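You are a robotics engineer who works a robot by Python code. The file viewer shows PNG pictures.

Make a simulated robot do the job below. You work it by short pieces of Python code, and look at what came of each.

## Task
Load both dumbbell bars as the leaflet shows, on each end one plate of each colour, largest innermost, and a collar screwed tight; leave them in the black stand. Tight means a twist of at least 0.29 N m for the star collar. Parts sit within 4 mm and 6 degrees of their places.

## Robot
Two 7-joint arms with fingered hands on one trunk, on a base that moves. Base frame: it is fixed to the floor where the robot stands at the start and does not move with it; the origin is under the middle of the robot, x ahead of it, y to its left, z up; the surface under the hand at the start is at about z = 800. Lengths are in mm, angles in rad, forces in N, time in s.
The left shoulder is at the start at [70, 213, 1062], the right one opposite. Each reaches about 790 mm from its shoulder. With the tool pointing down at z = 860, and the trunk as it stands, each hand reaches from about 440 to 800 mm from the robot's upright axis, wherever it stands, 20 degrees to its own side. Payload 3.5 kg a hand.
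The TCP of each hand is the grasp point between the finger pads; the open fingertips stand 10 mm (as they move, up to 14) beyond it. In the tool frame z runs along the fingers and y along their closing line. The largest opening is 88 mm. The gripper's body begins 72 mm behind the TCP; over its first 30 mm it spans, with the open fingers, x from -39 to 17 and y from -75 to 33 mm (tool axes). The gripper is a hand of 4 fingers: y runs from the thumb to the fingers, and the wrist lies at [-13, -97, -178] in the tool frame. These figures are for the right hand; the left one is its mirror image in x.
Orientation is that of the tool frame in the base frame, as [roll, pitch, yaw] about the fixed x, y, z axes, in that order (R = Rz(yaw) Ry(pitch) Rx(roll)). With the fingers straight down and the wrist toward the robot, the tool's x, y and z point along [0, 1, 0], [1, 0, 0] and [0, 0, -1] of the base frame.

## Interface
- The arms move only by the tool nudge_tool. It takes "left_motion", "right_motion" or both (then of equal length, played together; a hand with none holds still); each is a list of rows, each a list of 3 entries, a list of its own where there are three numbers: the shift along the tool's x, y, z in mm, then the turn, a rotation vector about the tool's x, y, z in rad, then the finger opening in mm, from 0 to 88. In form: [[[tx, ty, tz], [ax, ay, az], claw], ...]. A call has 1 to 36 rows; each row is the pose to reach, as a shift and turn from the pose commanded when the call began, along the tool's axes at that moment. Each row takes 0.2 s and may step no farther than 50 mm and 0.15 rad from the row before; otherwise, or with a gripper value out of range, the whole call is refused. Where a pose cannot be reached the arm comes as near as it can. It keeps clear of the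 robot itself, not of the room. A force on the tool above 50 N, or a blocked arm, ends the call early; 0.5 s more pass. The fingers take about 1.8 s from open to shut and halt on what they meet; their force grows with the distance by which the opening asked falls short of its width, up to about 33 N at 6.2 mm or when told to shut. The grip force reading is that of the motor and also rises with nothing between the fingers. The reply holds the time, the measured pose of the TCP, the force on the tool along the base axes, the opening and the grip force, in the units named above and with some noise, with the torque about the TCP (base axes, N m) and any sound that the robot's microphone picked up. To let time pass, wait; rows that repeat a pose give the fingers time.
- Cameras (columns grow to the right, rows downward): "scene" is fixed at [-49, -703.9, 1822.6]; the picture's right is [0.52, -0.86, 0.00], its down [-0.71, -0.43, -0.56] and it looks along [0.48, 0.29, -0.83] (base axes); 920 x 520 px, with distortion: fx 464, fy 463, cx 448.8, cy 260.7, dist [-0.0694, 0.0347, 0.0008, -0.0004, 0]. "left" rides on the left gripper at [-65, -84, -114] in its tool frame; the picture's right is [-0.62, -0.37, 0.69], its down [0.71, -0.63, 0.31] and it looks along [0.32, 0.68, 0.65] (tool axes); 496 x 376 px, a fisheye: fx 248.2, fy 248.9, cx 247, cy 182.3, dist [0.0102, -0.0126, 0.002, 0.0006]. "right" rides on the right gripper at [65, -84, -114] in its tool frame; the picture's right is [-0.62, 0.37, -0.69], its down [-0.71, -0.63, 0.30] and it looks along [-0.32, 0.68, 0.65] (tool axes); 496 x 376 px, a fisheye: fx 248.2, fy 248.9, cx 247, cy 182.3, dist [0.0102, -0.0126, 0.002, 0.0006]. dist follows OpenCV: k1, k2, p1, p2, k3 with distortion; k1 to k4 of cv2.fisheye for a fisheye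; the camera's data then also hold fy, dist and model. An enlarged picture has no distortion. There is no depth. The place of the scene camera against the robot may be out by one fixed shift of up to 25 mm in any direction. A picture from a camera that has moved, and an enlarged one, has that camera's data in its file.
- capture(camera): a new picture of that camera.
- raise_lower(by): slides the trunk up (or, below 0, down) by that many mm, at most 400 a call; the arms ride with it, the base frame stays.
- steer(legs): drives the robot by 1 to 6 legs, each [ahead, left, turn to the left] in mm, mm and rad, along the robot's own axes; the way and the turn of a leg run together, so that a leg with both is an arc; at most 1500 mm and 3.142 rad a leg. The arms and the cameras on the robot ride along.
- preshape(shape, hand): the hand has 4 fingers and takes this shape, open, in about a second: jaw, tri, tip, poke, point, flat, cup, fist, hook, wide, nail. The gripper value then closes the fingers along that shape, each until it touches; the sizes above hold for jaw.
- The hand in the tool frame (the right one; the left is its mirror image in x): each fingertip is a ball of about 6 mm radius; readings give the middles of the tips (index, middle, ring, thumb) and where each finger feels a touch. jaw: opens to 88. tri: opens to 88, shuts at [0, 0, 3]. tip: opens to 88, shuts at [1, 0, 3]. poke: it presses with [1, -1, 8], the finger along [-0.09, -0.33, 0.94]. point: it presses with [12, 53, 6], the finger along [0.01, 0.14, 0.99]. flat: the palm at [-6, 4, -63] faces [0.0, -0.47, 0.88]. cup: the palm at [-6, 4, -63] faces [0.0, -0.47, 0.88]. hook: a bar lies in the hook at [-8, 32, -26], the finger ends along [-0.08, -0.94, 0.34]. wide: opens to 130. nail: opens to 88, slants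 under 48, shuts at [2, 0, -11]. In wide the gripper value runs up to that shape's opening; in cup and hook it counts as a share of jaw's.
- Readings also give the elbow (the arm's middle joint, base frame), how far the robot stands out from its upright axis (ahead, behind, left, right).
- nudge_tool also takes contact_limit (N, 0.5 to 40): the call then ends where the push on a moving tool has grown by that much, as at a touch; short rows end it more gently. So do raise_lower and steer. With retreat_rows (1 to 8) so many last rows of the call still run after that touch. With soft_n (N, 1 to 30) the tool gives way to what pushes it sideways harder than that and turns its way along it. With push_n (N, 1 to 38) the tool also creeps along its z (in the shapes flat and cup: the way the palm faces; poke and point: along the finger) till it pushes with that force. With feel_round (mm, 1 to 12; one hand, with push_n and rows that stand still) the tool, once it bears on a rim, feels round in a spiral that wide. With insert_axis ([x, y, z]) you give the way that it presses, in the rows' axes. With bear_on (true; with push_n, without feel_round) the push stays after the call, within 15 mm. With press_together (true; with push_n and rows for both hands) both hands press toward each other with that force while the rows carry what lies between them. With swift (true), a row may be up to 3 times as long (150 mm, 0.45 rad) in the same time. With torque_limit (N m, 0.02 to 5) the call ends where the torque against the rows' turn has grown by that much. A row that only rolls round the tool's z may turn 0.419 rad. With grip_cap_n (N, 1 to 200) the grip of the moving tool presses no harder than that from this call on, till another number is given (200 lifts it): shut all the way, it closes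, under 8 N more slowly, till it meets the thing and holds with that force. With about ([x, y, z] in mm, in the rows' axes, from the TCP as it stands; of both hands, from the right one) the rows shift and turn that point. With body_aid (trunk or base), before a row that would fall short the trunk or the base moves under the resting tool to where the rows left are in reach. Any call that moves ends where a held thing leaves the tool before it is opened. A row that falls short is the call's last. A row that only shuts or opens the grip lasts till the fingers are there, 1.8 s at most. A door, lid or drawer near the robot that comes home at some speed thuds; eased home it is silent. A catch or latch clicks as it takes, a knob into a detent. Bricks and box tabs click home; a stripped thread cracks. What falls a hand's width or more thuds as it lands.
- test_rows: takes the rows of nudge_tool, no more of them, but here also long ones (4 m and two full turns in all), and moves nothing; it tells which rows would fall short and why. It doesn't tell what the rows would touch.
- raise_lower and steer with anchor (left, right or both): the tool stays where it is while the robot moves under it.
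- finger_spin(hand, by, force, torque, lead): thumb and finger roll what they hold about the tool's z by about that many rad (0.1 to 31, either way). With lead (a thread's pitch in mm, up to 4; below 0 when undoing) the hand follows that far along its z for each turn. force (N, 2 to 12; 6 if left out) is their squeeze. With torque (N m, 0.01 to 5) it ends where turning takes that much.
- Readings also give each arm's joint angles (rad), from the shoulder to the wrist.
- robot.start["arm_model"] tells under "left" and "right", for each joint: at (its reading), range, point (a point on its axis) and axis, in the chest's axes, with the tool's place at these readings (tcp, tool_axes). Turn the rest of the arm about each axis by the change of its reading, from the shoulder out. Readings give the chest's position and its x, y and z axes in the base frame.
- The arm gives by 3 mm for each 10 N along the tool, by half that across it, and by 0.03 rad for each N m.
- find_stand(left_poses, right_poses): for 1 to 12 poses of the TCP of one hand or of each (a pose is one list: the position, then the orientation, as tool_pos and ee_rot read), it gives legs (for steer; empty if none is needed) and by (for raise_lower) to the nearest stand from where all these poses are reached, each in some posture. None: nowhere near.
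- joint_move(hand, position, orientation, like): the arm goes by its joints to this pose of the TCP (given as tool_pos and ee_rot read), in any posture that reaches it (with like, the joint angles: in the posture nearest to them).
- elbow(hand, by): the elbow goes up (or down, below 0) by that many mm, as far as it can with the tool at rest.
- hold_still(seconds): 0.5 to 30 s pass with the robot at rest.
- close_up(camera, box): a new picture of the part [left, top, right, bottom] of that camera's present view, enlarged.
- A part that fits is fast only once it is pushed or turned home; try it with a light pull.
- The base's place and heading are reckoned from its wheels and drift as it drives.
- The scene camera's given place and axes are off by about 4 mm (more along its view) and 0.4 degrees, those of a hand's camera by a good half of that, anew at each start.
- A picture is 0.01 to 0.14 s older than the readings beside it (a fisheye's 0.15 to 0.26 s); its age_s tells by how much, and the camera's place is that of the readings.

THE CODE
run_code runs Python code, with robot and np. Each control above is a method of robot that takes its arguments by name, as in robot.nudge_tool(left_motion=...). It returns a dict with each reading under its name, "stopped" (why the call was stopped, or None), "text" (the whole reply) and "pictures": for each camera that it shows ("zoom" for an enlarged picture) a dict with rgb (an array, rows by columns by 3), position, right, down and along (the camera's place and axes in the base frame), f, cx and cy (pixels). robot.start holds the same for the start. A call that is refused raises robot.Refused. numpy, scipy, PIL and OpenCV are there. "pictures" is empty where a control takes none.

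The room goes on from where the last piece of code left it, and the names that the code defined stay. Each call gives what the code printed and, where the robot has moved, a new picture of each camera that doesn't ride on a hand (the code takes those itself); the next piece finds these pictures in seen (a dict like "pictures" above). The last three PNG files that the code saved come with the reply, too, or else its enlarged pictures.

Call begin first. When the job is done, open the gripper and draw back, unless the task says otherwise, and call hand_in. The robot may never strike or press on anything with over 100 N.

Request:
begin()

```text
The code runs in /workdir/runs/start0.
time_s: 0.0
left_tool_pos: [506.0, -38.0, 1082.8]
left_ee_rot: [-3.139, -0.001, 1.572]
left_ft_force: [-1.2, -0.3, 0.6]
left_wrist_torque: [-0.02, 0.01, 0.02]
left_finger_gap: 87.5
left_grasp_force: 0.1
left_shape: jaw
left_fingertips: [[-4.8, 49.1, 2.6], [8.8, 50.2, 2.9], [22.2, 50.6, -0.1], [-0.5, -49.9, 0.7]]
left_joint angles: [2.684, -0.108, 0.953, 1.464, 0.944, -0.527, 0.024]
left_elbow: [214.8, 159.9, 1315.9]
right_tool_pos: [333.7, -453.1, 1129.6]
right_ee_rot: [-3.14, -0.002, 1.572]
right_ft_force: [-0.6, -0.1, 0.7]
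right_wrist_torque: [-0.03, 0.0, 0.01]
right_finger_gap: 87.7
right_grasp_force: 0.0
right_shape: jaw
right_fingertips: [[4.6, 49.0, 2.0], [-9.1, 49.7, 3.0], [-23.5, 49.9, 0.4], [0.6, -50.3, 1.5]]
right_joint angles: [2.964, -0.028, -1.388, 1.808, -1.211, -0.682, -0.267]
right_elbow: [128.6, -234.0, 1352.9]
trunk travel left (down, up): [-625.0, 215.0]
robot x, y, heading: [0.7, 3.0, -0.003]
stands out: [571.0, 265.0, 270.0, 510.0]
chest position: [1.6, -1.8, 1061.5]
chest axes: [[1.0, 0.0, -0.0021], [0.0, 1.0, 0.0014], [0.0021, -0.0014, 1.0]]
at 0 s; pictures: scene
```

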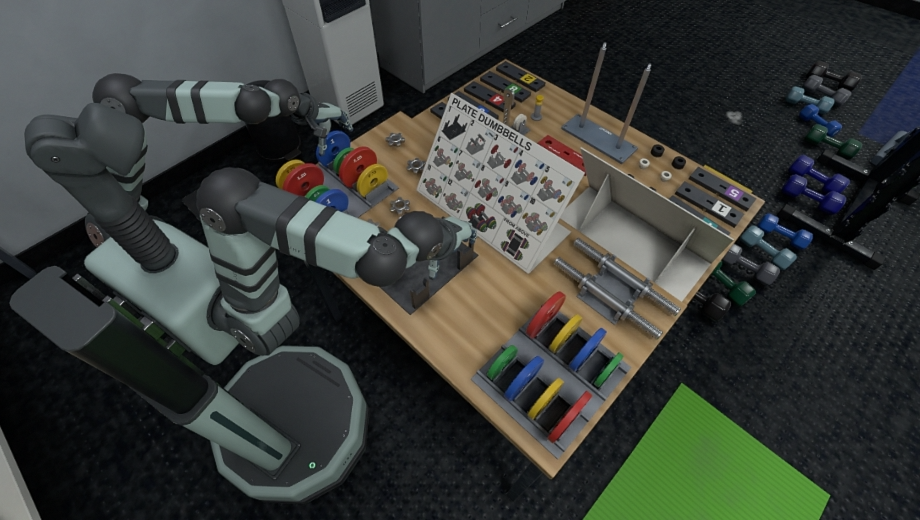

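```python
from PIL import Image
import cv2, json
def save(p,name):
    Image.fromarray(p['rgb']).save(name)
z=robot.close_up(camera='scene',box=[410,85,600,275])
print(z['text'])
save(z['pictures']['zoom'],'leaf.png')
for h in ['left','right']:
    r=robot.capture(camera=h); save(r['pictures'][h],h+'.png')
print({k:(v if k!='pictures' else list(v)) for k,v in robot.start.items()})
print({k:v for k,v in z['pictures']['zoom'].items() if k!='rgb'})
```

```text
2.67 times; it has an f, cx and cy of its own
{'stopped': None, 'text': 'time_s: 0.0\nleft_tool_pos: [506.0, -38.0, 1082.8]\nleft_ee_rot: [-3.139, -0.001, 1.572]\nleft_ft_force: [-1.2, -0.3, 0.6]\nleft_wrist_torque: [-0.02, 0.01, 0.02]\nleft_finger_gap: 87.5\nleft_grasp_force: 0.1\nleft_shape: jaw\nleft_fingertips: [[-4.8, 49.1, 2.6], [8.8, 50.2, 2.9], [22.2, 50.6, -0.1], [-0.5, -49.9, 0.7]]\nleft_joint angles: [2.684, -0.108, 0.953, 1.464, 0.944, -0.527, 0.024]\nleft_elbow: [214.8, 159.9, 1315.9]\nright_tool_pos: [333.7, -453.1, 1129.6]\nright_ee_rot: [-3.14, -0.002, 1.572]\nright_ft_force: [-0.6, -0.1, 0.7]\nright_wrist_torque: [-0.03, 0.0, 0.01]\nright_finger_gap: 87.7\nright_grasp_force: 0.0\nright_shape: jaw\nright_fingertips: [[4.6, 49.0, 2.0], [-9.1, 49.7, 3.0], [-23.5, 49.9, 0.4], [0.6, -50.3, 1.5]]\nright_joint angles: [2.964, -0.028, -1.388, 1.808, -1.211, -0.682, -0.267]\nright_elbow: [128.6, -234.0, 1352.9]\ntrunk travel left (down, up): [-625.0, 215.0]\nrobot x, y, heading: [0.7, 3.0, -0.003]\nstands out: [571.0, 265.0, 270.0, 510.0]\nchest position: [1.6, -1.8, 1061.5]\nchest axes: [[1.0, 0.0, -0.0021], [0.0, 1.0, 0.0014], [0.0021, -0.0014, 1.0]]', 'time_s': 0.0, 'left_tool_pos': [506.0, -38.0, 1082.8], 'left_ee_rot': [-3.139, -0.001, 1.572], 'left_ft_force': [-1.2, -0.3, 0.6], 'left_wrist_torque': [-0.02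, 0.01, 0.02], 'left_finger_gap': 87.5, 'left_grasp_force': 0.1, 'left_shape': 'jaw', 'left_fingertips': [[-4.8, 49.1, 2.6], [8.8, 50.2, 2.9], [22.2, 50.6, -0.1], [-0.5, -49.9, 0.7]], 'left_joint angles': [2.684, -0.108, 0.953, 1.464, 0.944, -0.527, 0.024], 'left_elbow': [214.8, 159.9, 1315.9], 'right_tool_pos': [333.7, -453.1, 1129.6], 'right_ee_rot': [-3.14, -0.002, 1.572], 'right_ft_force': [-0.6, -0.1, 0.7], 'right_wrist_torque': [-0.03, 0.0, 0.01], 'right_finger_gap': 87.7, 'right_grasp_force': 0.0, 'right_shape': 'jaw', 'right_fingertips': [[4.6, 49.0, 2.0], [-9.1, 49.7, 3.0], [-23.5, 49.9, 0.4], [0.6, -50.3, 1.5]], 'right_joint angles': [2.964, -0.028, -1.388, 1.808, -1.211, -0.682, -0.267], 'right_elbow': [128.6, -234.0, 1352.9], 'trunk travel left (down, up)': [-625.0, 215.0], 'robot x, y, heading': [0.7, 3.0, -0.003], 'stands out': [571.0, 265.0, 270.0, 510.0], 'chest position': [1.6, -1.8, 1061.5], 'chest axes': [[1.0, 0.0, -0.0021], [0.0, 1.0, 0.0014], [0.0021, -0.0014, 1.0]], 'pictures': ['scene', 'right', 'left'], 'arm_model': {'left': {'at': [2.68362, -0.10769, 0.95243, 1.46485, 0.9437, -0.52726, 0.02478], 'range': [[-1.15192, 2.96706], [-0.40143, 2.56563], [-2.56563, 2.56563], [0.03491, 2.51327], [-1.46608, 1.46608], [-2.00713, 2.00713], [-3.00197, 3.00197]], 'point': [[67.7, 146.9, 0.1], [67.7, 214.4, 0.0], [106.5, 205.0, 79.0], [210.8, 159.6, 253.9], [338.4, -22.1, 228.2], [405.1, -23.0, 200.4], [438.4, -23.1, 156.6]], 'axis': [[0.0, -1.0, 0.0014], [-0.8979, 0.0006, 0.4401], [-0.4376, 0.1062, -0.8929], [0.7591, 0.5759, -0.3035], [0.3841, -0.0199, 0.9231], [-0.0198, -0.9997, -0.0133], [-0.6044, 0.0014, 0.7967]], 'slides': [False, False, False, False, False, False, False], 'tcp': [502.6, -36.0, 22.9], 'tool_axes': [[0.0001, 1.0, -0.0017], [1.0, -0.0001, 0.0033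], [0.0033, -0.0017, -1.0]]}, 'right': {'at': [2.96287, -0.0274, -1.38684, 1.80834, -1.21161, -0.6833, -0.26738], 'range': [[-1.15192, 2.96706], [-0.40143, 2.56563], [-2.56563, 2.56563], [0.03491, 2.51327], [-1.46608, 1.46608], [-2.00713, 2.00713], [-3.00197, 3.00197]], 'point': [[67.7, -143.9, 0.5], [67.7, -211.4, 0.6], [83.3, -208.8, 87.7], [124.9, -231.3, 290.9], [161.8, -450.4, 266.3], [230.7, -462.5, 248.2], [264.0, -462.5, 204.4]], 'axis': [[0.0, -1.0, 0.0014], [0.9844, -0.0003, -0.1758], [0.1757, 0.0288, 0.984], [0.9669, 0.1826, -0.178], [-0.2142, 0.2032, -0.9554], [-0.2105, -0.9647, -0.158], [0.6045, -0.0014, -0.7966]], 'slides': [False, False, False, False, False, False, False], 'tcp': [328.2, -450.2, 70.7], 'tool_axes': [[0.0, 1.0, -0.0018], [1.0, 0.0, 0.0033], [0.0033, -0.0018, -1.0]]}}}
{'position': array([ -49. , -703.9, 1822.6]), 'right': array([ 0.5174, -0.8557,  0.    ]), 'down': array([-0.7107, -0.4297, -0.557 ]), 'along': array([ 0.4766,  0.2882, -0.8305]), 'f': 1240.3, 'cx': 306.7, 'cy': 478.8, 'age_s': 0.035}
at 0 s; pictures: leaf.png, left.png, right.png
```

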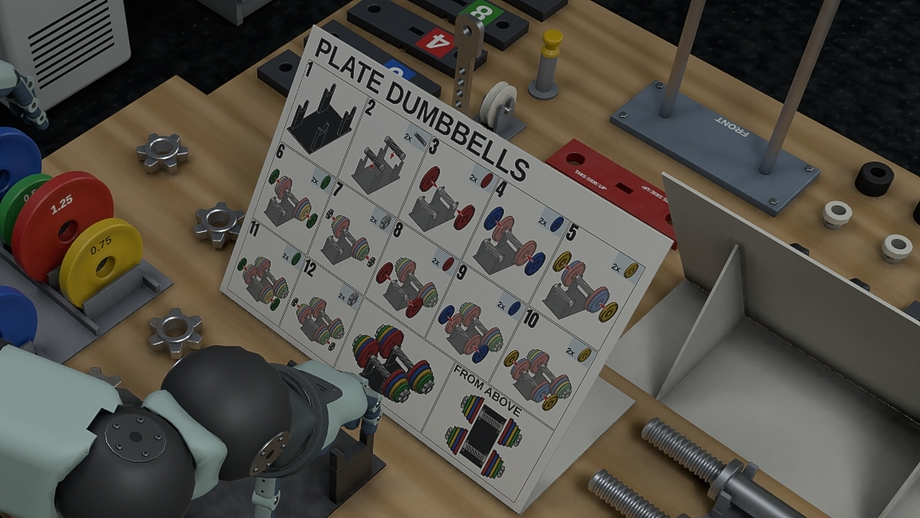

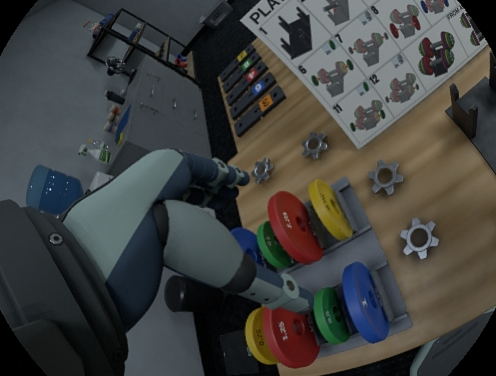

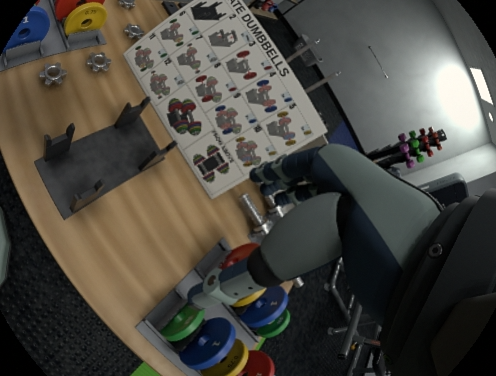

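```python
def zoom(cam,box,name):
    z=robot.close_up(camera=cam,box=box)['pictures']['zoom']; save(z,name); return z
z1=zoom('scene',[415,95,505,170],'z1.png')
z2=zoom('scene',[470,125,590,220],'z2.png')
z3=zoom('scene',[430,170,560,275],'z3.png')
print({k:v for k,v in robot.start['pictures']['scene'].items() if k!='rgb'})
print({k:v for k,v in robot.start['pictures']['right'].items() if k!='rgb'})
```

```text
{'position': array([ -49. , -703.9, 1822.6]), 'right': array([ 0.5174, -0.8557,  0.    ]), 'down': array([-0.7107, -0.4297, -0.557 ]), 'along': array([ 0.4766,  0.2882, -0.8305]), 'f': 464.0, 'cx': 448.8, 'cy': 260.7, 'fy': 463.0, 'dist': array([-0.0694,  0.0347,  0.0008, -0.0004,  0.    ]), 'model': 'radial', 'age_s': 0.035}
{'position': array([ 249.7, -388.1, 1244.1]), 'right': array([ 0.369 , -0.6215,  0.6911]), 'down': array([-0.6308, -0.7135, -0.3049]), 'along': array([ 0.6826, -0.3234, -0.6554]), 'f': 248.2, 'cx': 247.0, 'cy': 182.3, 'fy': 248.9, 'dist': array([ 0.0102, -0.0126,  0.002 ,  0.0006]), 'model': 'fisheye', 'age_s': 0.163}
at 0 s; pictures: z1.png, z2.png, z3.png
```

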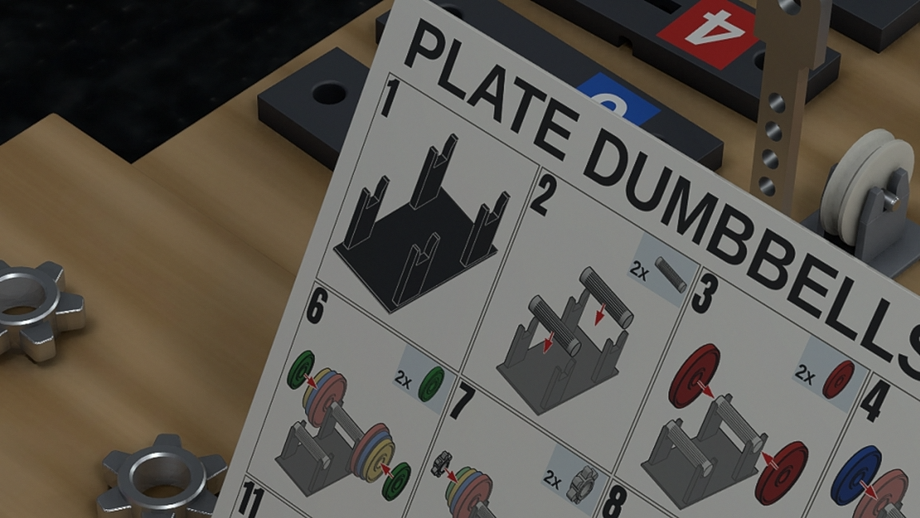

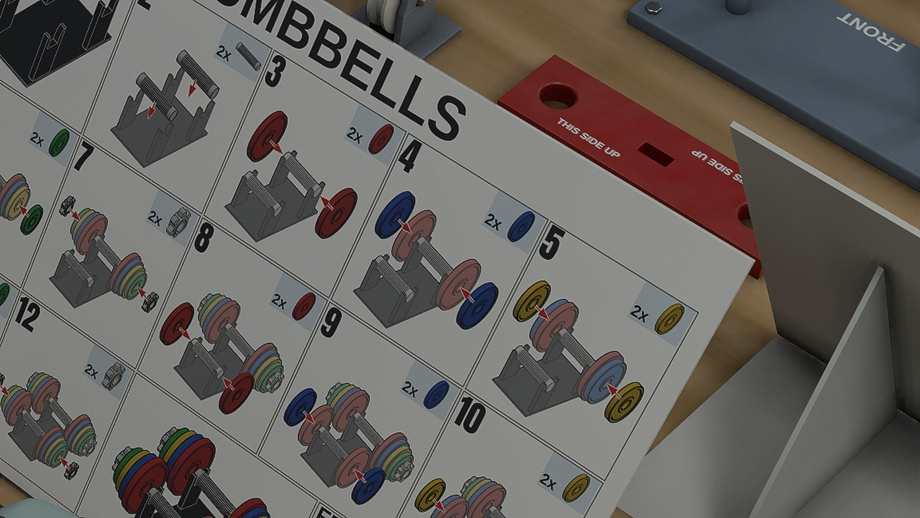

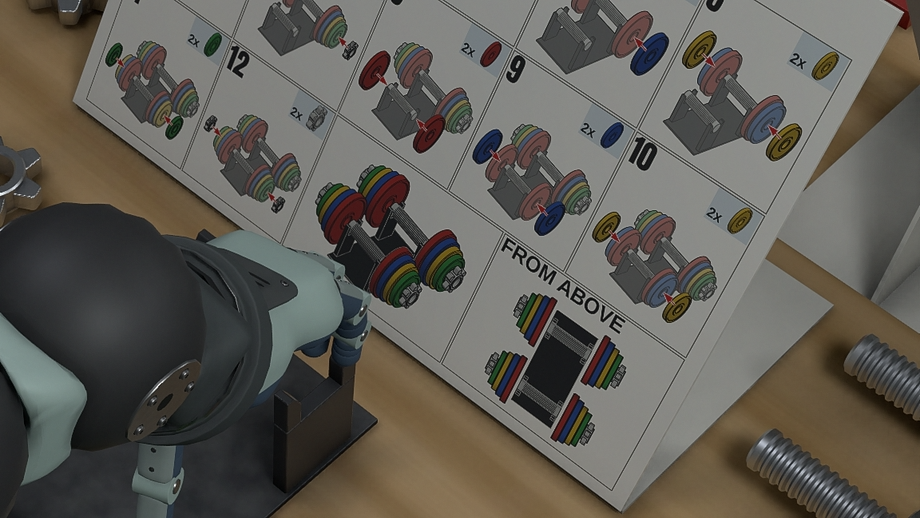

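```python
z4=zoom('scene',[460,280,650,470],'z4.png')
z5=zoom('scene',[540,225,690,345],'z5.png')
z6=zoom('scene',[265,115,435,235],'z6.png')
```

```text
at 0 s; pictures: z4.png, z5.png, z6.png
```

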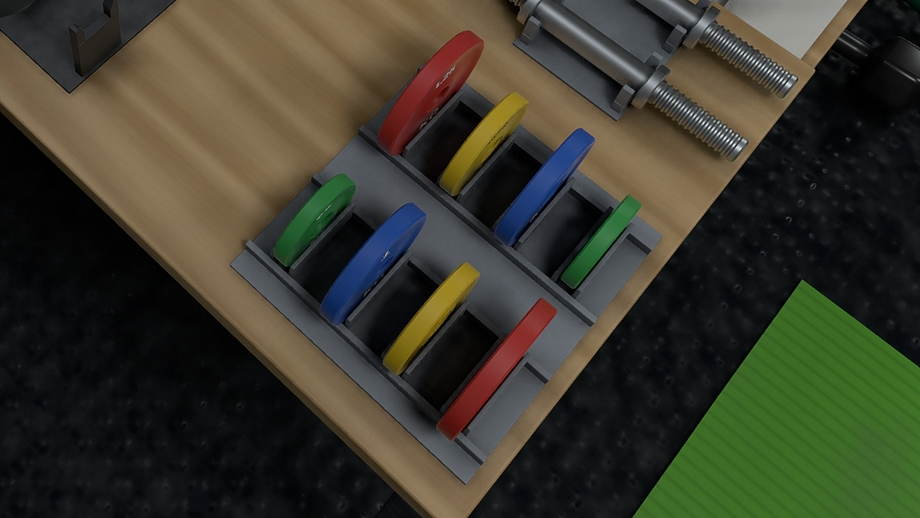

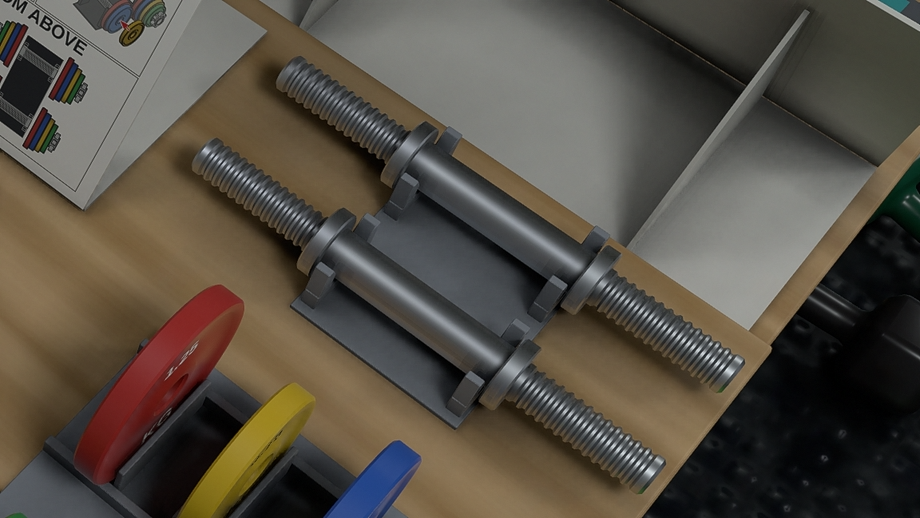

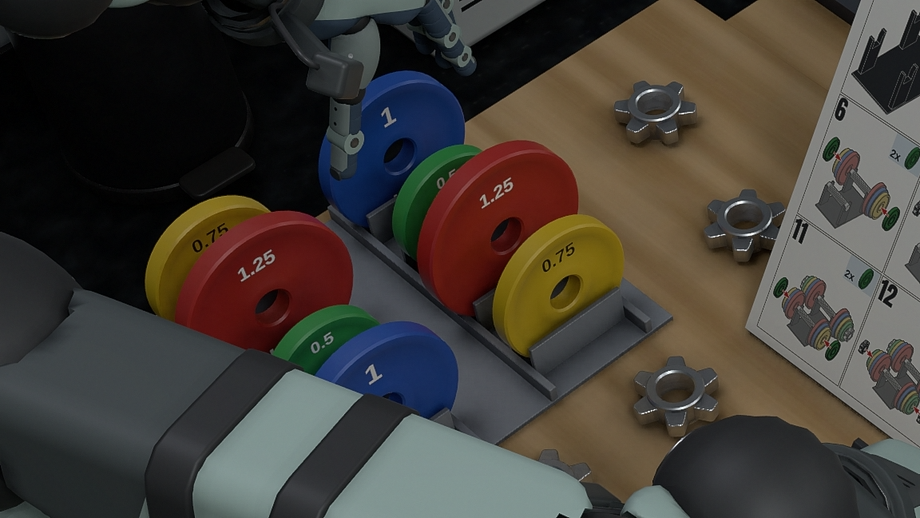

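```python
lib = r'''
import numpy as np, cv2
from PIL import Image, ImageDraw
from scipy.spatial.transform import Rotation as Rot
from scipy.optimize import least_squares
np.set_printoptions(precision=2,suppress=True,linewidth=160)
def A(x): return np.array(x,float)
def camR(p):
    R=np.stack([A(p['right']),A(p['down']),A(p['along'])],1)
    u,_,v=np.linalg.svd(R); return u@v
def Kof(p): return np.array([[p['f'],0,p['cx']],[0,p.get('fy',p['f']),p['cy']],[0,0,1.]])
def ray(p,uv):
    uv=A(uv).reshape(-1,1,2); m=p.get('model')
    if m=='fisheye':
        x=(uv[:,0,0]-p['cx'])/p['f']; y=(uv[:,0,1]-p['cy'])/p['fy']
        td=np.hypot(x,y); k=p['dist']; th=td.copy()
        for _ in range(20): th=td/(1+k[0]*th**2+k[1]*th**4+k[2]*th**6+k[3]*th**8)
        s=np.sin(th)/np.maximum(td,1e-9); d=np.stack([x*s,y*s,np.cos(th)],1)
    else:
        n=cv2.undistortPoints(uv,Kof(p),A(p['dist']) if m else None).reshape(-1,2)
        d=np.c_[n,np.ones(len(n))]; d/=np.linalg.norm(d,axis=1)[:,None]
    return d@camR(p).T
def proj(p,X):
    X=A(X).reshape(-1,3); c=(X-A(p['position']))@camR(p); m=p.get('model')
    if m=='fisheye':
        r=np.hypot(c[:,0],c[:,1]); th=np.arctan2(r,c[:,2]); k=p['dist']
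        td=th*(1+k[0]*th**2+k[1]*th**4+k[2]*th**6+k[3]*th**8); s=td/np.maximum(r,1e-9)
        return np.c_[p['cx']+p['f']*c[:,0]*s,p['cy']+p['fy']*c[:,1]*s]
    if m:
        return cv2.projectPoints(c,np.zeros(3),np.zeros(3),Kof(p),A(p['dist']))[0].reshape(-1,2)
    return np.c_[p['cx']+p['f']*c[:,0]/c[:,2],p['cy']+p.get('fy',p['f'])*c[:,1]/c[:,2]]
def hit(p,uv,val,ax=2):
    d=ray(p,uv); o=A(p['position']); t=(val-o[ax])/d[:,ax]; return (o+d*t[:,None]).squeeze()
def tri(obs):
    M=np.zeros((3,3)); b=np.zeros(3); L=[]
    for p,uv in obs:
        d=ray(p,uv)[0]; P=np.eye(3)-np.outer(d,d); M+=P; b+=P@A(p['position']); L.append((P,A(p['position'])))
    X=np.linalg.solve(M,b); return X,np.array([np.linalg.norm(P@(X-o)) for P,o in L])
def save(p,name): Image.fromarray(p['rgb'] if isinstance(p,dict) else p).save(name)
def rpy2R(e): return Rot.from_euler('xyz',e).as_matrix()
def R2rpy(R): return Rot.from_matrix(R).as_euler('xyz')
def rv(v): return Rot.from_rotvec(v).as_matrix()
def Rx(a): return rv([np.radians(a),0,0])
def Ry(a): return rv([0,np.radians(a),0])
def Rz(a): return rv([0,0,np.radians(a)])
RD=np.array([[0,1,0],[1,0,0],[0,0,-1.]]).T
'''
open('lib.py','w').write(lib); exec(lib)
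S0=robot.start['pictures']['scene']; L0=robot.start['pictures']['left']; R0=robot.start['pictures']['right']
save(R0,'r0.png'); save(L0,'l0.png')
print('table corners',hit(S0,[[554,477],[765,202],[703,167],[399,113]],800))
print('right rack',hit(z4,[[231,265],[467,483],[660,238]],803))
print('stand corner',hit(z4,[[69,92]],803),hit(z3,[[377,421]],803))
print('collars',hit(z6,[[655,103],[745,215],[676,386]],818))
print('bars',hit(z5,[[203,155],[653,475],[288,73],[733,375]],835))
print('left rack',hit(z6,[[672,319],[318,215]],803))
print('leaflet',hit(z3,[[75,105],[621,510]],800))
print(tri([(z3,[621,510]),(R0,[213,197])]),tri([(z3,[75,105]),(R0,[124,54]),(L0,[359,148])]))
print(tri([(z4,[69,92]),(R0,[65,219])]))
print(tri([(z6,[676,386]),(R0,[98,61]),(L0,[386,176])]))
```

```text
table corners [[  192.57  -809.44   800.  ]
 [ 1208.89 -1048.28   800.  ]
 [ 1256.99  -849.55   800.  ]
 [  970.34   110.86   800.  ]]
right rack [[ 284.82 -560.88  803.  ]
 [ 228.77 -802.36  803.  ]
 [ 496.79 -865.29  803.  ]]
stand corner [ 350.19 -351.4   803.  ] [ 591.78 -408.7   803.  ]
collars [[ 844.75   37.14  818.  ]
 [ 781.01  -86.08  818.  ]
 [ 622.01 -135.29  818.  ]]
bars [[ 660.27 -597.98  835.  ]
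 [ 593.28 -893.98  835.  ]
 [ 744.51 -618.31  835.  ]
 [ 677.11 -914.39  835.  ]]
left rack [[681.47 -89.38 803.  ]
 [631.97 190.14 803.  ]]
leaflet [[ 701.76 -138.9   800.  ]
 [ 610.63 -547.17  800.  ]]
(array([ 601.18, -549.47,  801.2 ]), array([7.45, 7.45])) (array([ 684.41, -140.32,  800.67]), array([13.93,  3.66, 10.8 ]))
(array([ 325.99, -361.02,  846.51]), array([8.95, 8.95]))
(array([ 599.25, -136.4 ,  818.36]), array([19.27,  7.73, 11.59]))
at 0 s; pictures: r0.png, l0.png
```

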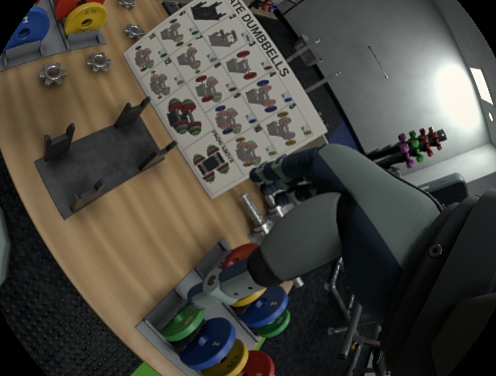

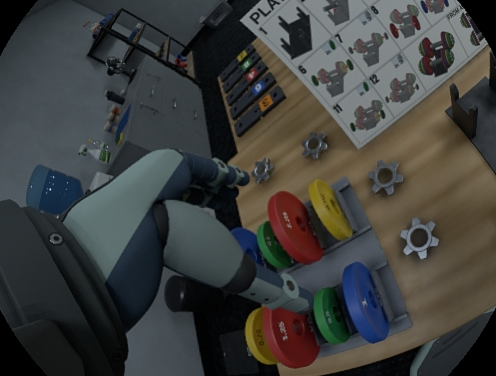

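```python
lib2 = r'''
AM=robot.start['arm_model']
ST=dict(robot.start)
def upd(r):
    for k,v in r.items():
        if k not in ('pictures','text'): ST[k]=v
    return r
def pose(h,r=None):
    r=r or ST; return A(r[h+'_tool_pos']), rpy2R(r[h+'_ee_rot'])
def chest(r=None):
    r=r or ST; R=A(r['chest axes']).T; u,_,v=np.linalg.svd(R); return A(r['chest position']),u@v
def fk(h,q,ch=None,full=False):
    m=AM[h]; R=np.eye(3); t=np.zeros(3); pts=[]; axs=[]
    for i in range(7):
        p=A(m['point'][i]); a=A(m['axis'][i]); a/=np.linalg.norm(a)
        pts.append(R@p+t); axs.append(R@a)
        Ri=rv(a*(q[i]-m['at'][i])); t=R@(p-Ri@p)+t; R=R@Ri
    P=R@A(m['tcp'])+t; T=R@A(m['tool_axes']).T
    c,C=ch or chest()
    if full: return C@P+c,C@T,np.array(pts)@C.T+c,np.array(axs)@C.T
    return C@P+c,C@T
def ik(h,P,R,q0=None,ch=None,it=80,margin=0.05):
    lo,hi=A(AM[h]['range']).T; lo=lo+margin; hi=hi-margin
    q=np.clip(A(ST[h+'_joint angles'] if q0 is None else q0),lo,hi)
    for _ in range(it):
        p,T,pts,ax=fk(h,q,ch,True)
        e=np.r_[(P-p)/300,Rot.from_matrix(R@T.T).as_rotvec()]
        if np.linalg.norm(e)<1e-4: break
        J=np.r_[np.cross(ax,p-pts).T/300,ax.T]
        free=np.ones(7,bool)
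        for k in range(4):
            Jf=J*free; dq=Jf.T@np.linalg.solve(Jf@Jf.T+1e-3*np.eye(6),e)
            bad=((q<=lo+1e-6)&(dq<0))|((q>=hi-1e-6)&(dq>0))
            if not bad.any(): break
            free&=~bad
        dq*=min(1,0.3/max(abs(dq).max(),1e-9)); q=np.clip(q+dq,lo,hi)
    p,T=fk(h,q,ch)
    return q,np.linalg.norm(P-p),np.linalg.norm(Rot.from_matrix(R@T.T).as_rotvec())
def cap(h,name=None):
    r=robot.capture(camera=h); p=r['pictures'][h]
    if name: save(p,name)
    return p
def zoom(cam,box,name=None):
    z=robot.close_up(camera=cam,box=[int(round(b)) for b in box])['pictures']['zoom']
    if name: save(z,name)
    return z
'''
open('lib2.py','w').write(lib2); exec(lib2)
for h in ['left','right']:
    print(fk(h,ST[h+'_joint angles']),pose(h))
r=robot.capture(camera='left'); print(r.keys(), r['text'])
z=zoom('right',[20,70,200,240],'a.png')
z=zoom('left',[220,130,460,370],'b.png')
z=zoom('left',[360,150,450,270],'c.png')
```

```text
(array([ 504.29,  -38.1 , 1083.71]), array([[ 0.,  1.,  0.],
       [ 1., -0., -0.],
       [-0.,  0., -1.]])) (array([ 506. ,  -38. , 1082.8]), array([[-0.,  1., -0.],
       [ 1.,  0.,  0.],
       [ 0., -0., -1.]]))
(array([ 329.85, -452.55, 1131.56]), array([[ 0.,  1.,  0.],
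       [ 1., -0., -0.],
       [-0.,  0., -1.]])) (array([ 333.7, -453.1, 1129.6]), array([[-0.,  1., -0.],
       [ 1.,  0.,  0.],
       [ 0., -0., -1.]]))
dict_keys(['stopped', 'text', 'taken', 'pictures']) taken
at 0 s; pictures: a.png, b.png, c.png
```

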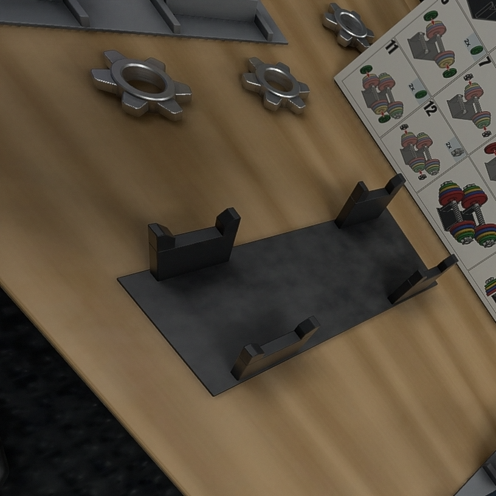

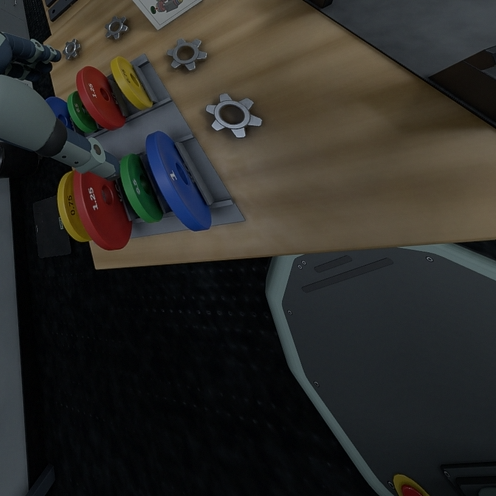

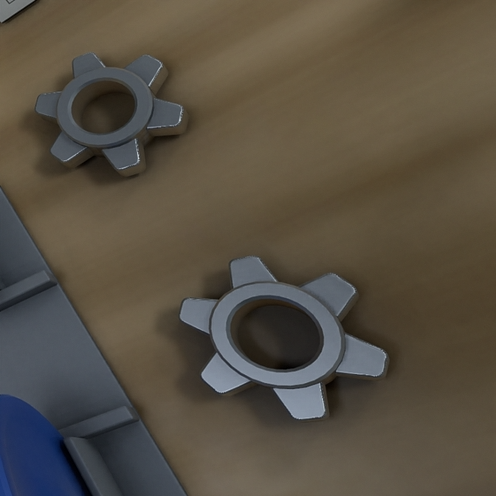

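```python
print({k:v for k,v in z.items() if k!='rgb'})
print('leaflet top',tri([(z1,[396,0]),(L0,[240,19])]),tri([(z2,[754,261]),(R0,[328,136])]))
r=upd(robot.steer(legs=[[0,0,-0.222],[0,-205,0]])); print(r['text'])
L1=cap('left','l.png'); R1=cap('right','r.png')
```

```text
{'position': array([ 422.8, -104.9, 1195.8]), 'right': array([-0.37, -0.62, -0.69]), 'down': array([-0.63,  0.72, -0.3 ]), 'along': array([ 0.68,  0.33, -0.65]), 'f': 753.7, 'cx': -364.1, 'cy': 128.2, 'age_s': 0.206}
leaflet top (array([ 838.78, -174.14, 1058.74]), array([4.32, 4.32])) (array([ 741.14, -588.43, 1063.55]), array([11.03, 11.03]))
time_s: 3.1
left_tool_pos: [440.9, -347.5, 1081.3]
left_ee_rot: [-3.141, -0.002, 1.351]
left_ft_force: [0.1, 0.8, -0.1]
left_wrist_torque: [-0.01, 0.02, 0.02]
left_finger_gap: 87.5
left_grasp_force: 0.1
left_shape: jaw
left_fingertips: [[-4.8, 49.1, 2.6], [8.8, 50.2, 2.9], [22.2, 50.6, -0.1], [-0.5, -49.9, 0.7]]
left_joint angles: [2.684, -0.108, 0.951, 1.464, 0.944, -0.529, 0.024]
left_elbow: [198.2, -88.4, 1316.1]
right_tool_pos: [181.7, -713.0, 1129.7]
right_ee_rot: [-3.14, -0.002, 1.354]
right_ft_force: [-0.5, -0.9, -0.5]
right_wrist_torque: [0.0, -0.03, -0.01]
right_finger_gap: 87.7
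right_grasp_force: 0.0
right_shape: jaw
right_fingertips: [[4.6, 49.0, 2.0], [-9.1, 49.7, 3.0], [-23.5, 49.9, 0.4], [0.6, -50.3, 1.5]]
right_joint angles: [2.964, -0.026, -1.386, 1.806, -1.211, -0.684, -0.265]
right_elbow: [28.4, -452.9, 1349.8]
trunk travel left (down, up): [-625.0, 215.0]
robot x, y, heading: [-45.9, -200.6, -0.22]
stands out: [571.0, 265.0, 271.0, 510.0]
chest position: [-42.6, -201.3, 1061.4]
chest axes: [[0.9762, -0.2171, -0.0021], [0.2171, 0.9762, 0.0013], [0.0018, -0.0017, 1.0]]
at 3 s; pictures: scene, l.png, r.png
```

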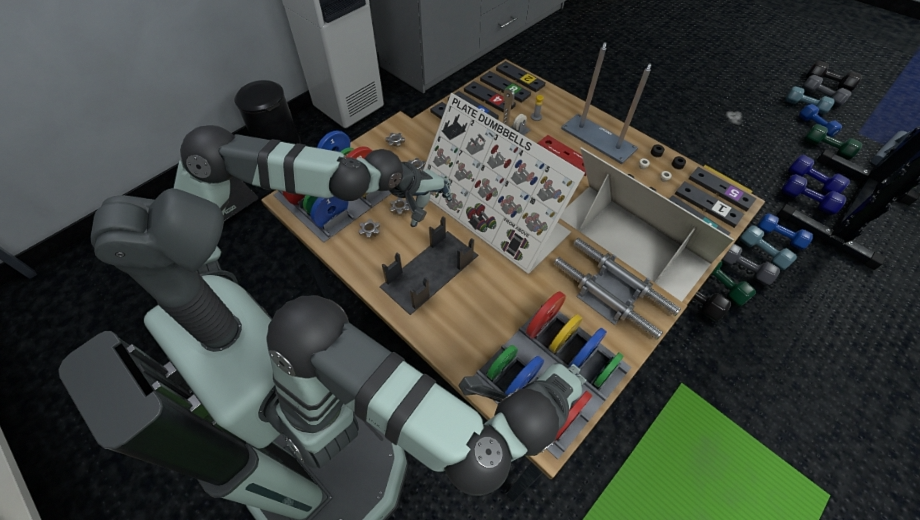

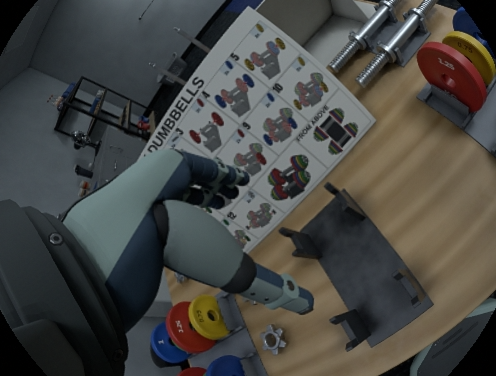

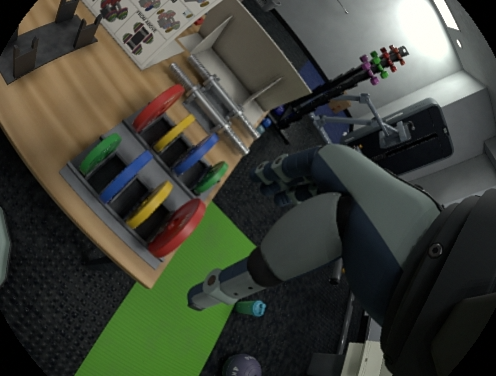

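```python
zs1=zoom('scene',[365,210,495,320],'a.png')
zs2=zoom('scene',[455,195,545,270],'b.png')
zl1=zoom('left',[260,100,370,210],'c.png')
```

```text
at 3 s; pictures: a.png, b.png, c.png
```

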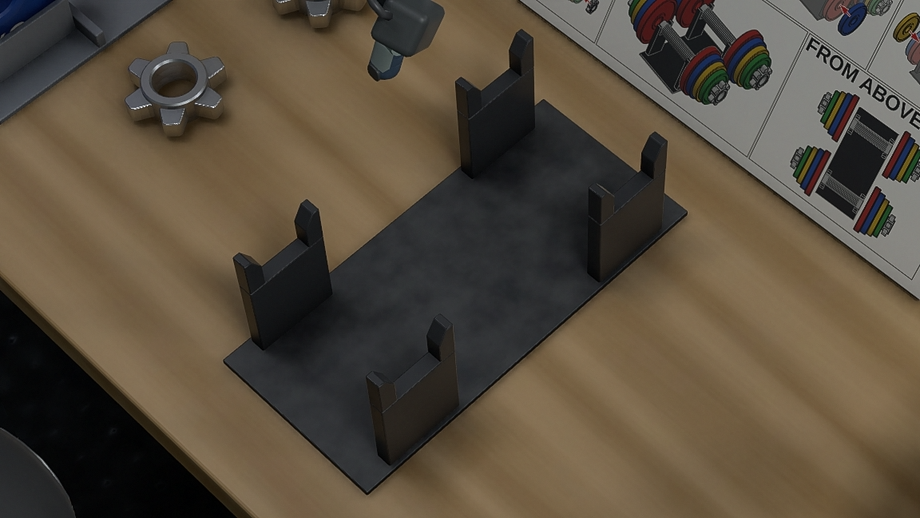

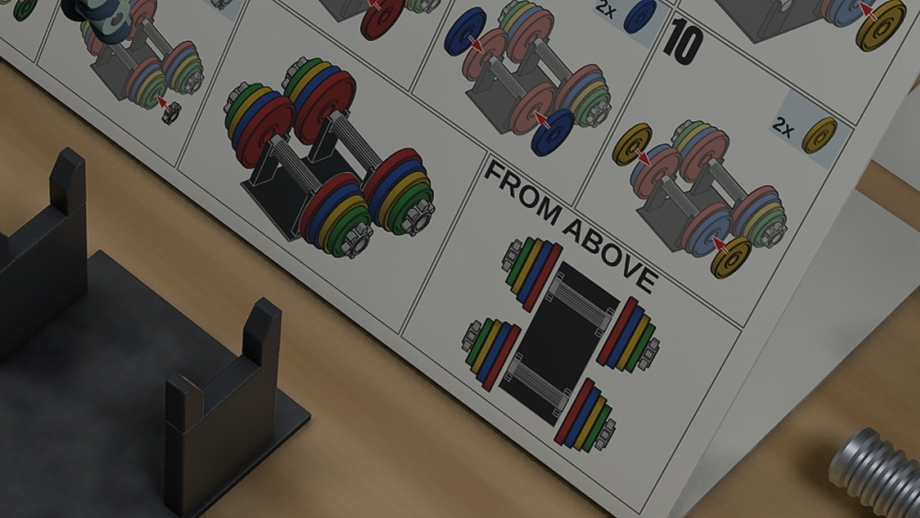

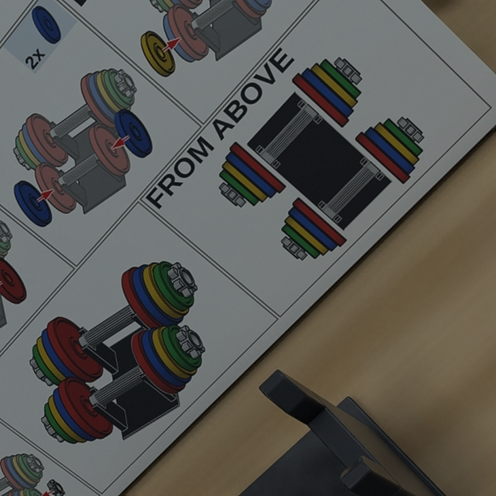

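```python
c=hit(zs1,[[223,361],[367,492],[688,212],[544,99]],803); print(c, c.mean(0))
for i in range(4):
    d=c[(i+1)%4]-c[i]; print(np.linalg.norm(d),np.degrees(np.arctan2(d[1],d[0])))
TH=np.radians(-13.0); C0=c.mean(0)*[1,1,0]
def s2t(X): return (A(X)-C0)@rv([0,0,TH])
print(s2t(c))
# fork feet
print('feet',s2t(hit(zs1,[[263,348],[331,294],[391,464],[459,405],[472,177],[535,124],[600,281],[664,222],[253,340],[379,453]],803)))
def hitT(p,uv,val,ax):
    d=ray(p,uv)@rv([0,0,TH]); o=s2t(p['position']); t=(val-o[ax])/d[:,ax]; return o+d*t[:,None]
f=s2t(hit(zs1,[[391,464],[459,405]],803)); vv=f[:,1].mean()
print('fork pts',hitT(zs1,[[382,410],[395,404],[440,361],[454,350],[452,322],[378,386]],vv,1))
print('bars',s2t(hit(z5,[[203,155],[653,475],[288,73],[733,375]],835)))
print('collars',s2t(hit(z6,[[655,103],[745,215],[676,386]],818)),s2t(hit(zs1,[[174,81]],818)))
print('right rack',s2t(hit(z4,[[231,265],[467,483],[660,238]],803)))
print('left rack',s2t(hit(z6,[[672,319],[318,215]],803)))
print('leaflet',s2t(hit(z3,[[75,105],[621,510]],800)))
print('table',s2t(hit(S0,[[554,477],[259,200],[399,113]],800)))
print('robot',s2t([-45.9,-200.6,0]))
a=zoom('left',[270,180,440,350],'a.png'); b=zoom('right',[160,45,270,155],'b.png'); c_=zoom('scene',[545,235,625,300],'c.png')
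```

```text
[[ 375.69 -240.08  803.  ]
 [ 350.01 -351.57  803.  ]
 [ 592.83 -408.83  803.  ]
 [ 619.66 -296.61  803.  ]] [ 484.55 -324.27  803.  ]
114.41315978978848 -102.96909806984773
249.48046979458647 -13.268023063572782
115.37952014893455 76.55448588310661
250.4366771378619 166.95329437961541
[[-125.01   57.55  803.  ]
 [-124.95  -56.86  803.  ]
 [ 124.53  -58.03  803.  ]
 [ 125.43   57.35  803.  ]]
feet [[-104.34   48.1   803.  ]
 [ -54.73   47.17  803.  ]
 [-104.8   -53.9   803.  ]
 [ -54.72  -54.22  803.  ]
 [  56.01   47.67  803.  ]
 [ 108.55   48.27  803.  ]
 [  55.64  -54.16  803.  ]
 [ 109.91  -52.88  803.  ]
 [-104.75   55.86  803.  ]
 [-104.7   -44.58  803.  ]]
fork pts [[-106.23  -54.06  863.1 ]
 [ -97.56  -54.06  858.24]
 [ -65.4   -54.06  862.12]
 [ -55.39  -54.06  861.1 ]
 [ -55.42  -54.06  888.61]
 [-106.78  -54.06  888.  ]]
bars [[ 232.79 -227.16  835.  ]
 [ 234.1  -530.64  835.  ]
 [ 319.44 -228.03  835.  ]
 [ 320.37 -531.68  835.  ]]
collars [[269.67 433.18 818.  ]
 [235.28 298.77 818.  ]
 [ 91.43 215.06 818.  ]] [-24.18 213.91 818.  ]
right rack [[-141.38 -275.47  803.  ]
 [-141.68 -523.37  803.  ]
 [ 133.63 -524.39  803.  ]]
left rack [[139.04 273.17 803.  ]
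 [ 27.93 534.39 803.  ]]
leaflet [[ 169.94  229.49  800.  ]
 [ 172.99 -188.82  800.  ]]
table [[-175.36 -538.42  800.  ]
 [-177.1   539.76  800.  ]
 [ 375.46  533.26  800.  ]]
robot [-544.67    1.18    0.  ]
at 3 s; pictures: a.png, b.png, c.png
```

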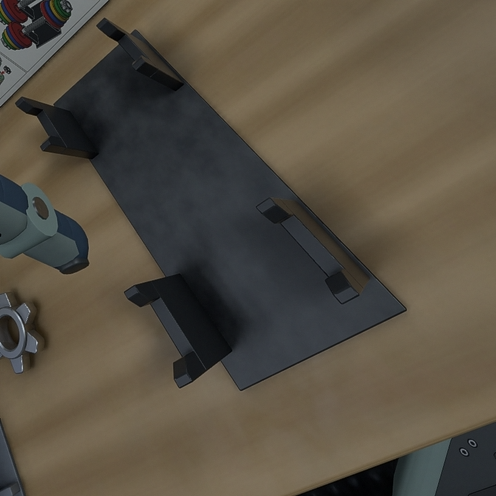

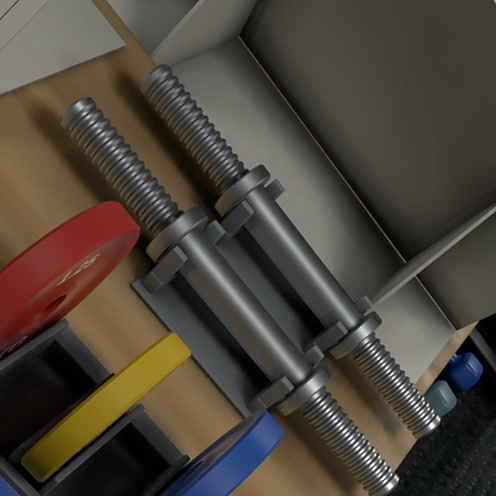

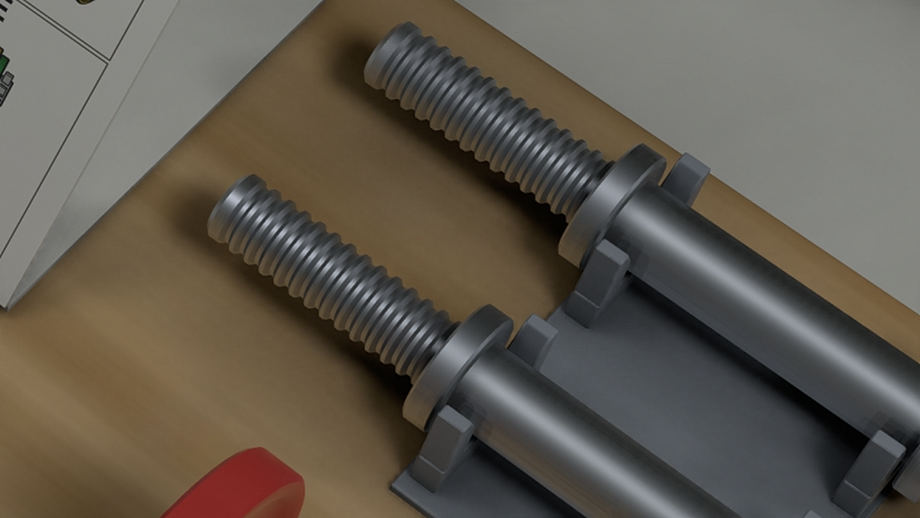

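```python
za=a; zb=b; zc=c_
cc=hit(za,[[241,390],[406,311],[137,29]],803); print(cc)
for i in range(2):
    d=cc[i+1]-cc[i]; print(np.linalg.norm(d),np.degrees(np.arctan2(d[1],d[0])))
TF={'o':(cc[0]+cc[2])/2*[1,1,0],'th':np.radians(-13.0)}
lib3=r'''
def RT(): return rv([0,0,TF['th']])
def t2b(X): return A(X)@RT().T+TF['o']
def b2t(X): return (A(X)-TF['o'])@RT()
def tpose(h,r=None):
    p,R=pose(h,r); return b2t(p),RT().T@R
def tchest():
    c,C=chest(); return b2t(c),RT().T@C
def Rdown(yaw): return Rz(yaw)@RD
def Rhor(side,roll):
    # tool z along the bar toward the stand; roll 0: wrist up; roll about tool z
    z=A([0,1,0]) if side=='right' else A([0,-1,0]); y=A([0,0,-1])
    return np.stack([np.cross(y,z),y,z],1)@Rz(roll)
def marg(h,q):
    lo,hi=A(AM[h]['range']).T; return np.minimum(q-lo,hi-q).min()
def iks(h,P,R,ch,n=12,seed=0):
    g=np.random.default_rng(seed); lo,hi=A(AM[h]['range']).T; out=[]
    for i in range(n):
        q,e,a=ik(h,A(P),R,g.uniform(lo,hi),ch,it=60)
        if e<1 and a<0.01: out.append(q)
    return sorted(out,key=lambda q:-marg(h,q))
'''
open('lib3.py','w').write(lib3); exec(lib3)
print(TF,tchest(),tpose('left'),tpose('right'))
import time
t=time.time()
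for zc_ in [1060,1170,1270]:
    ch=(A([-527,0,zc_]),np.eye(3))
    for nm,P,R in [('pickfar',[65,-500,920],Rdown(90)),('picknear',[-75,-320,920],Rdown(90)),('placefar',[80,-80,930],Rdown(90)),('placenear',[-80,-80,930],Rdown(90))]+[('col%d_%d'%(u,ro),[u,-150,876],Rhor('right',ro)) for u in (80,-80) for ro in (-90,-60,0,60,90)]:
        s=iks('right',P,R,ch,8)
        if s:
            pts=fk('right',s[0],ch,True)[2]
            print(zc_,nm,len(s),s[0],'m%.2f'%marg('right',s[0]),pts[3].round(),pts[5].round())
        else: print(zc_,nm,'none')
print(time.time()-t)
```

```text
[[ 347.02 -233.99  803.  ]
 [ 320.13 -343.97  803.  ]
 [ 559.91 -403.75  803.  ]]
113.22161619699266 -103.74260340444553
247.1195820818892 -13.999299540411858
{'o': array([ 453.47, -318.87,    0.  ]), 'th': np.float64(-0.22689280275926285)} (array([-509.8 ,    2.97, 1061.4 ]), array([[ 1.  , -0.01,  0.  ],
       [ 0.01,  1.  , -0.  ],
       [-0.  ,  0.  ,  1.  ]])) (array([  -5.8 ,  -30.72, 1081.3 ]), array([[-0.01,  1.  , -0.  ],
       [ 1.  ,  0.01,  0.  ],
       [ 0.  , -0.  , -1.  ]])) (array([-176.14, -445.16, 1129.7 ]), array([[-0.01,  1.  , -0.  ],
       [ 1.  ,  0.01,  0.  ],
       [ 0.  , -0.  , -1.  ]]))
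1060 pickfar none
1060 picknear 4 [ 2.48  0.46 -0.41  1.52 -0.95 -1.01 -1.38] m0.49 [-279. -353. 1249.] [ -62. -417. 1098.]
1060 placefar 5 [ 2.02  0.21  0.64  0.91  0.04 -1.15 -1.5 ] m0.61 [-186. -257. 1166.] [  93. -177. 1108.]
1060 placenear 4 [ 2.42  0.53  0.64  1.87  0.18 -0.67 -1.5 ] m0.55 [-267. -346. 1242.] [ -67. -177. 1108.]
1060 col80_-90 4 [ 0.95  0.88  1.87  1.34 -0.09 -0.54 -0.37] m0.70 [-284. -422.  946.] [ -17. -328.  863.]
1060 col80_-60 3 [ 1.44  0.93  1.27  1.41 -0.06 -0.47  0.26] m1.11 [-263. -431. 1027.] [ -10. -328.  914.]
1060 col80_0 5 [ 1.74  0.6   0.83  0.98  0.08 -1.15  1.25] m0.86 [-204. -359. 1086.] [  67. -328.  973.]
1060 col80_60 none
1060 col80_90 none
1060 col-80_-90 4 [ 1.48  1.23  0.8   1.99 -0.7  -0.28 -0.35] m0.52 [-343. -483. 1031.] [-177. -328.  863.]
1060 col-80_-60 3 [ 2.15  0.88 -0.01  2.07 -0.82 -0.14  0.29] m0.45 [-286. -439. 1140.] [-170. -328.  913.]
1060 col-80_0 4 [ 2.29  0.76  0.14  1.87 -0.32 -0.72  1.34] m0.64 [-278. -412. 1182.] [ -93. -328.  973.]
1060 col-80_60 5 [ 1.78  0.76  0.89  1.36  0.57 -1.52  1.65] m0.49 [-232. -399. 1091.] [  -2. -328.  935.]
1060 col-80_90 5 [ 1.18  0.76  1.48  1.1  -0.72 -1.9  -2.86] m0.11 [-245. -394.  969.] [  17. -328.  888.]
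1170 pickfar none
1170 picknear 4 [ 2.29  0.62 -0.17  1.57 -0.47 -0.89 -1.8 ] m0.68 [-262. -386. 1306.] [ -63. -417. 1098.]
1170 placefar 5 [ 1.71  0.19  1.03  0.72  0.73 -0.97 -2.18] m0.59 [-166. -243. 1197.] [  92. -177. 1108.]
1170 placenear 4 [ 1.76  0.73  1.28  1.82  0.77 -0.37 -1.92] m0.69 [-223. -387. 1207.] [ -68. -177. 1108.]
1170 col80_-90 5 [ 0.82  0.66  1.8   0.92 -0.27 -0.77 -0.41] m0.76 [-270. -369. 1005.] [ -17. -328.  863.]
1170 col80_-60 5 [ 1.27  0.71  1.01  1.06 -0.5  -0.53  0.4 ] m0.96 [-235. -386. 1084.] [ -10. -328.  914.]
1170 col80_0 4 [ 1.42  0.48  0.94  0.68  0.11 -1.18  1.07] m0.64 [-192. -326. 1114.] [  67. -328.  973.]
1170 col80_60 none
1170 col80_90 none
1170 col-80_-90 3 [ 0.66  1.08  1.54  1.66 -0.59 -0.48 -0.51] m0.85 [-359. -459. 1042.] [-177. -328.  863.]
1170 col-80_-60 3 [ 1.24  1.15  0.99  1.82 -0.4  -0.28 -0.02] m0.69 [-330. -471. 1109.] [-170. -328.  914.]
1170 col-80_0 3 [ 1.86  0.8   0.36  1.69 -0.26 -0.65  1.14] m0.82 [-248. -416. 1206.] [ -93. -328.  973.]
1170 col-80_60 1 [ 1.46  0.41  0.77  0.83  1.17 -1.72  0.81] m0.29 [-185. -312. 1120.] [  -2. -328.  935.]
1170 col-80_90 1 [ 1.3   0.48  0.92  0.74  0.38 -1.96  1.98] m0.05 [-202. -328. 1081.] [  17. -328.  889.]
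1270 pickfar none
1270 picknear 5 [ 1.95  0.81  0.24  1.45 -0.03 -0.81 -2.14] m0.86 [-254. -419. 1322.] [ -63. -417. 1098.]
1270 placefar 4 [ 1.47  0.09  0.95  0.48  0.56 -0.99 -2.19] m0.45 [-166. -215. 1226.] [  92. -177. 1108.]
1270 placenear 3 [ 1.55  0.67  1.19  1.7   0.62 -0.27 -2.06] m0.81 [-212. -374. 1255.] [ -68. -177. 1108.]
1270 col80_-90 none
1270 col80_-60 5 [ 0.87  0.41  1.86  0.43  0.29 -0.9  -0.43] m0.39 [-239. -305. 1096.] [ -10. -328.  914.]
1270 col80_0 none
1270 col80_60 none
1270 col80_90 none
1270 col-80_-90 4 [ 0.51  0.79  1.57  1.17 -0.75 -0.69 -0.43] m0.71 [-349. -402. 1072.] [-177. -328.  863.]
1270 col-80_-60 3 [ 1.07  0.84  0.76  1.39 -0.83 -0.31  0.15] m0.63 [-283. -417. 1150.] [-170. -328.  914.]
1270 col-80_0 3 [ 1.43  0.77  0.63  1.4  -0.21 -0.68  1.  ] m1.11 [-240. -404. 1216.] [ -93. -328.  973.]
1270 col-80_60 1 [ 1.09  0.23  0.72  0.26  0.65 -1.9   1.15] m0.10 [-211. -261. 1116.] [  -2. -328.  935.]
1270 col-80_90 none
14.806427478790283
at 3 s; pictures: none, as the robot has not moved
```

```python
tests=[('right','pickfar',[65,-500,920],Rdown(90)),('right','picknear',[-75,-320,900],Rdown(90)),('right','placefar',[80,-80,930],Rdown(90)),('right','placenear',[-80,-80,930],Rdown(90)),
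('right','barfar',[320,-380,835],Ry(-15)@Rdown(0)),('right','barplacenear',[-80,0,876],Rdown(0)),('left','collarfar',[270,433,810],Rdown(25)),('left','collarnear',[-24,214,810],Rdown(0)),('right','collarnearR',[-24,214,810],Rdown(60)),('right','collar2R',[91,215,810],Rdown(60))]+[('right','col%d_%d'%(u,ro),[u,-150,876],Rhor('right',ro)) for u in (80,-80) for ro in (-80,0,45)]
for ub in [-440,-410]:
  for zc_ in [1080,1180,1270]:
    ch=(A([ub,0,zc_]),np.eye(3)); o=[]
    for h,nm,P,R in tests:
        s=iks(h,P,R,ch,8)
        o.append('%s:%s'%(nm,'%.2f'%marg(h,s[0]) if s else 'X'))
    print(ub,zc_,' '.join(o))
```

```text
-440 1080 pickfar:0.11 picknear:0.41 placefar:0.75 placenear:0.29 barfar:0.31 barplacenear:0.10 collarfar:0.37 collarnear:0.06 collarnearR:0.25 collar2R:0.08 col80_-80:0.79 col80_0:1.00 col80_45:0.45 col-80_-80:0.28 col-80_0:0.34 col-80_45:0.63
-440 1180 pickfar:X picknear:0.56 placefar:0.82 placenear:0.32 barfar:X barplacenear:0.08 collarfar:X collarnear:0.33 collarnearR:0.26 collar2R:X col80_-80:0.54 col80_0:1.13 col80_45:0.18 col-80_-80:0.54 col-80_0:0.54 col-80_45:0.05
-440 1270 pickfar:X picknear:0.67 placefar:0.83 placenear:0.45 barfar:X barplacenear:0.37 collarfar:X collarnear:0.57 collarnearR:0.22 collar2R:X col80_-80:0.58 col80_0:0.97 col80_45:X col-80_-80:0.58 col-80_0:0.80 col-80_45:0.05
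-410 1080 pickfar:0.27 picknear:0.40 placefar:0.68 placenear:0.17 barfar:0.79 barplacenear:0.06 collarfar:0.75 collarnear:X collarnearR:0.25 collar2R:0.17 col80_-80:0.67 col80_0:0.85 col80_45:0.56 col-80_-80:0.20 col-80_0:0.24 col-80_45:0.51
-410 1180 pickfar:0.40 picknear:0.50 placefar:0.86 placenear:0.22 barfar:0.38 barplacenear:0.05 collarfar:0.47 collarnear:0.23 collarnearR:0.28 collar2R:0.11 col80_-80:0.49 col80_0:1.04 col80_45:0.35 col-80_-80:0.50 col-80_0:0.44 col-80_45:0.13
-410 1270 pickfar:X picknear:0.63 placefar:0.84 placenear:0.36 barfar:X barplacenear:0.31 collarfar:X collarnear:0.48 collarnearR:0.26 collar2R:X col80_-80:0.54 col80_0:1.10 col80_45:0.15 col-80_-80:0.60 col-80_0:0.70 col-80_45:0.13
at 3 s; pictures: none, as the robot has not moved
```

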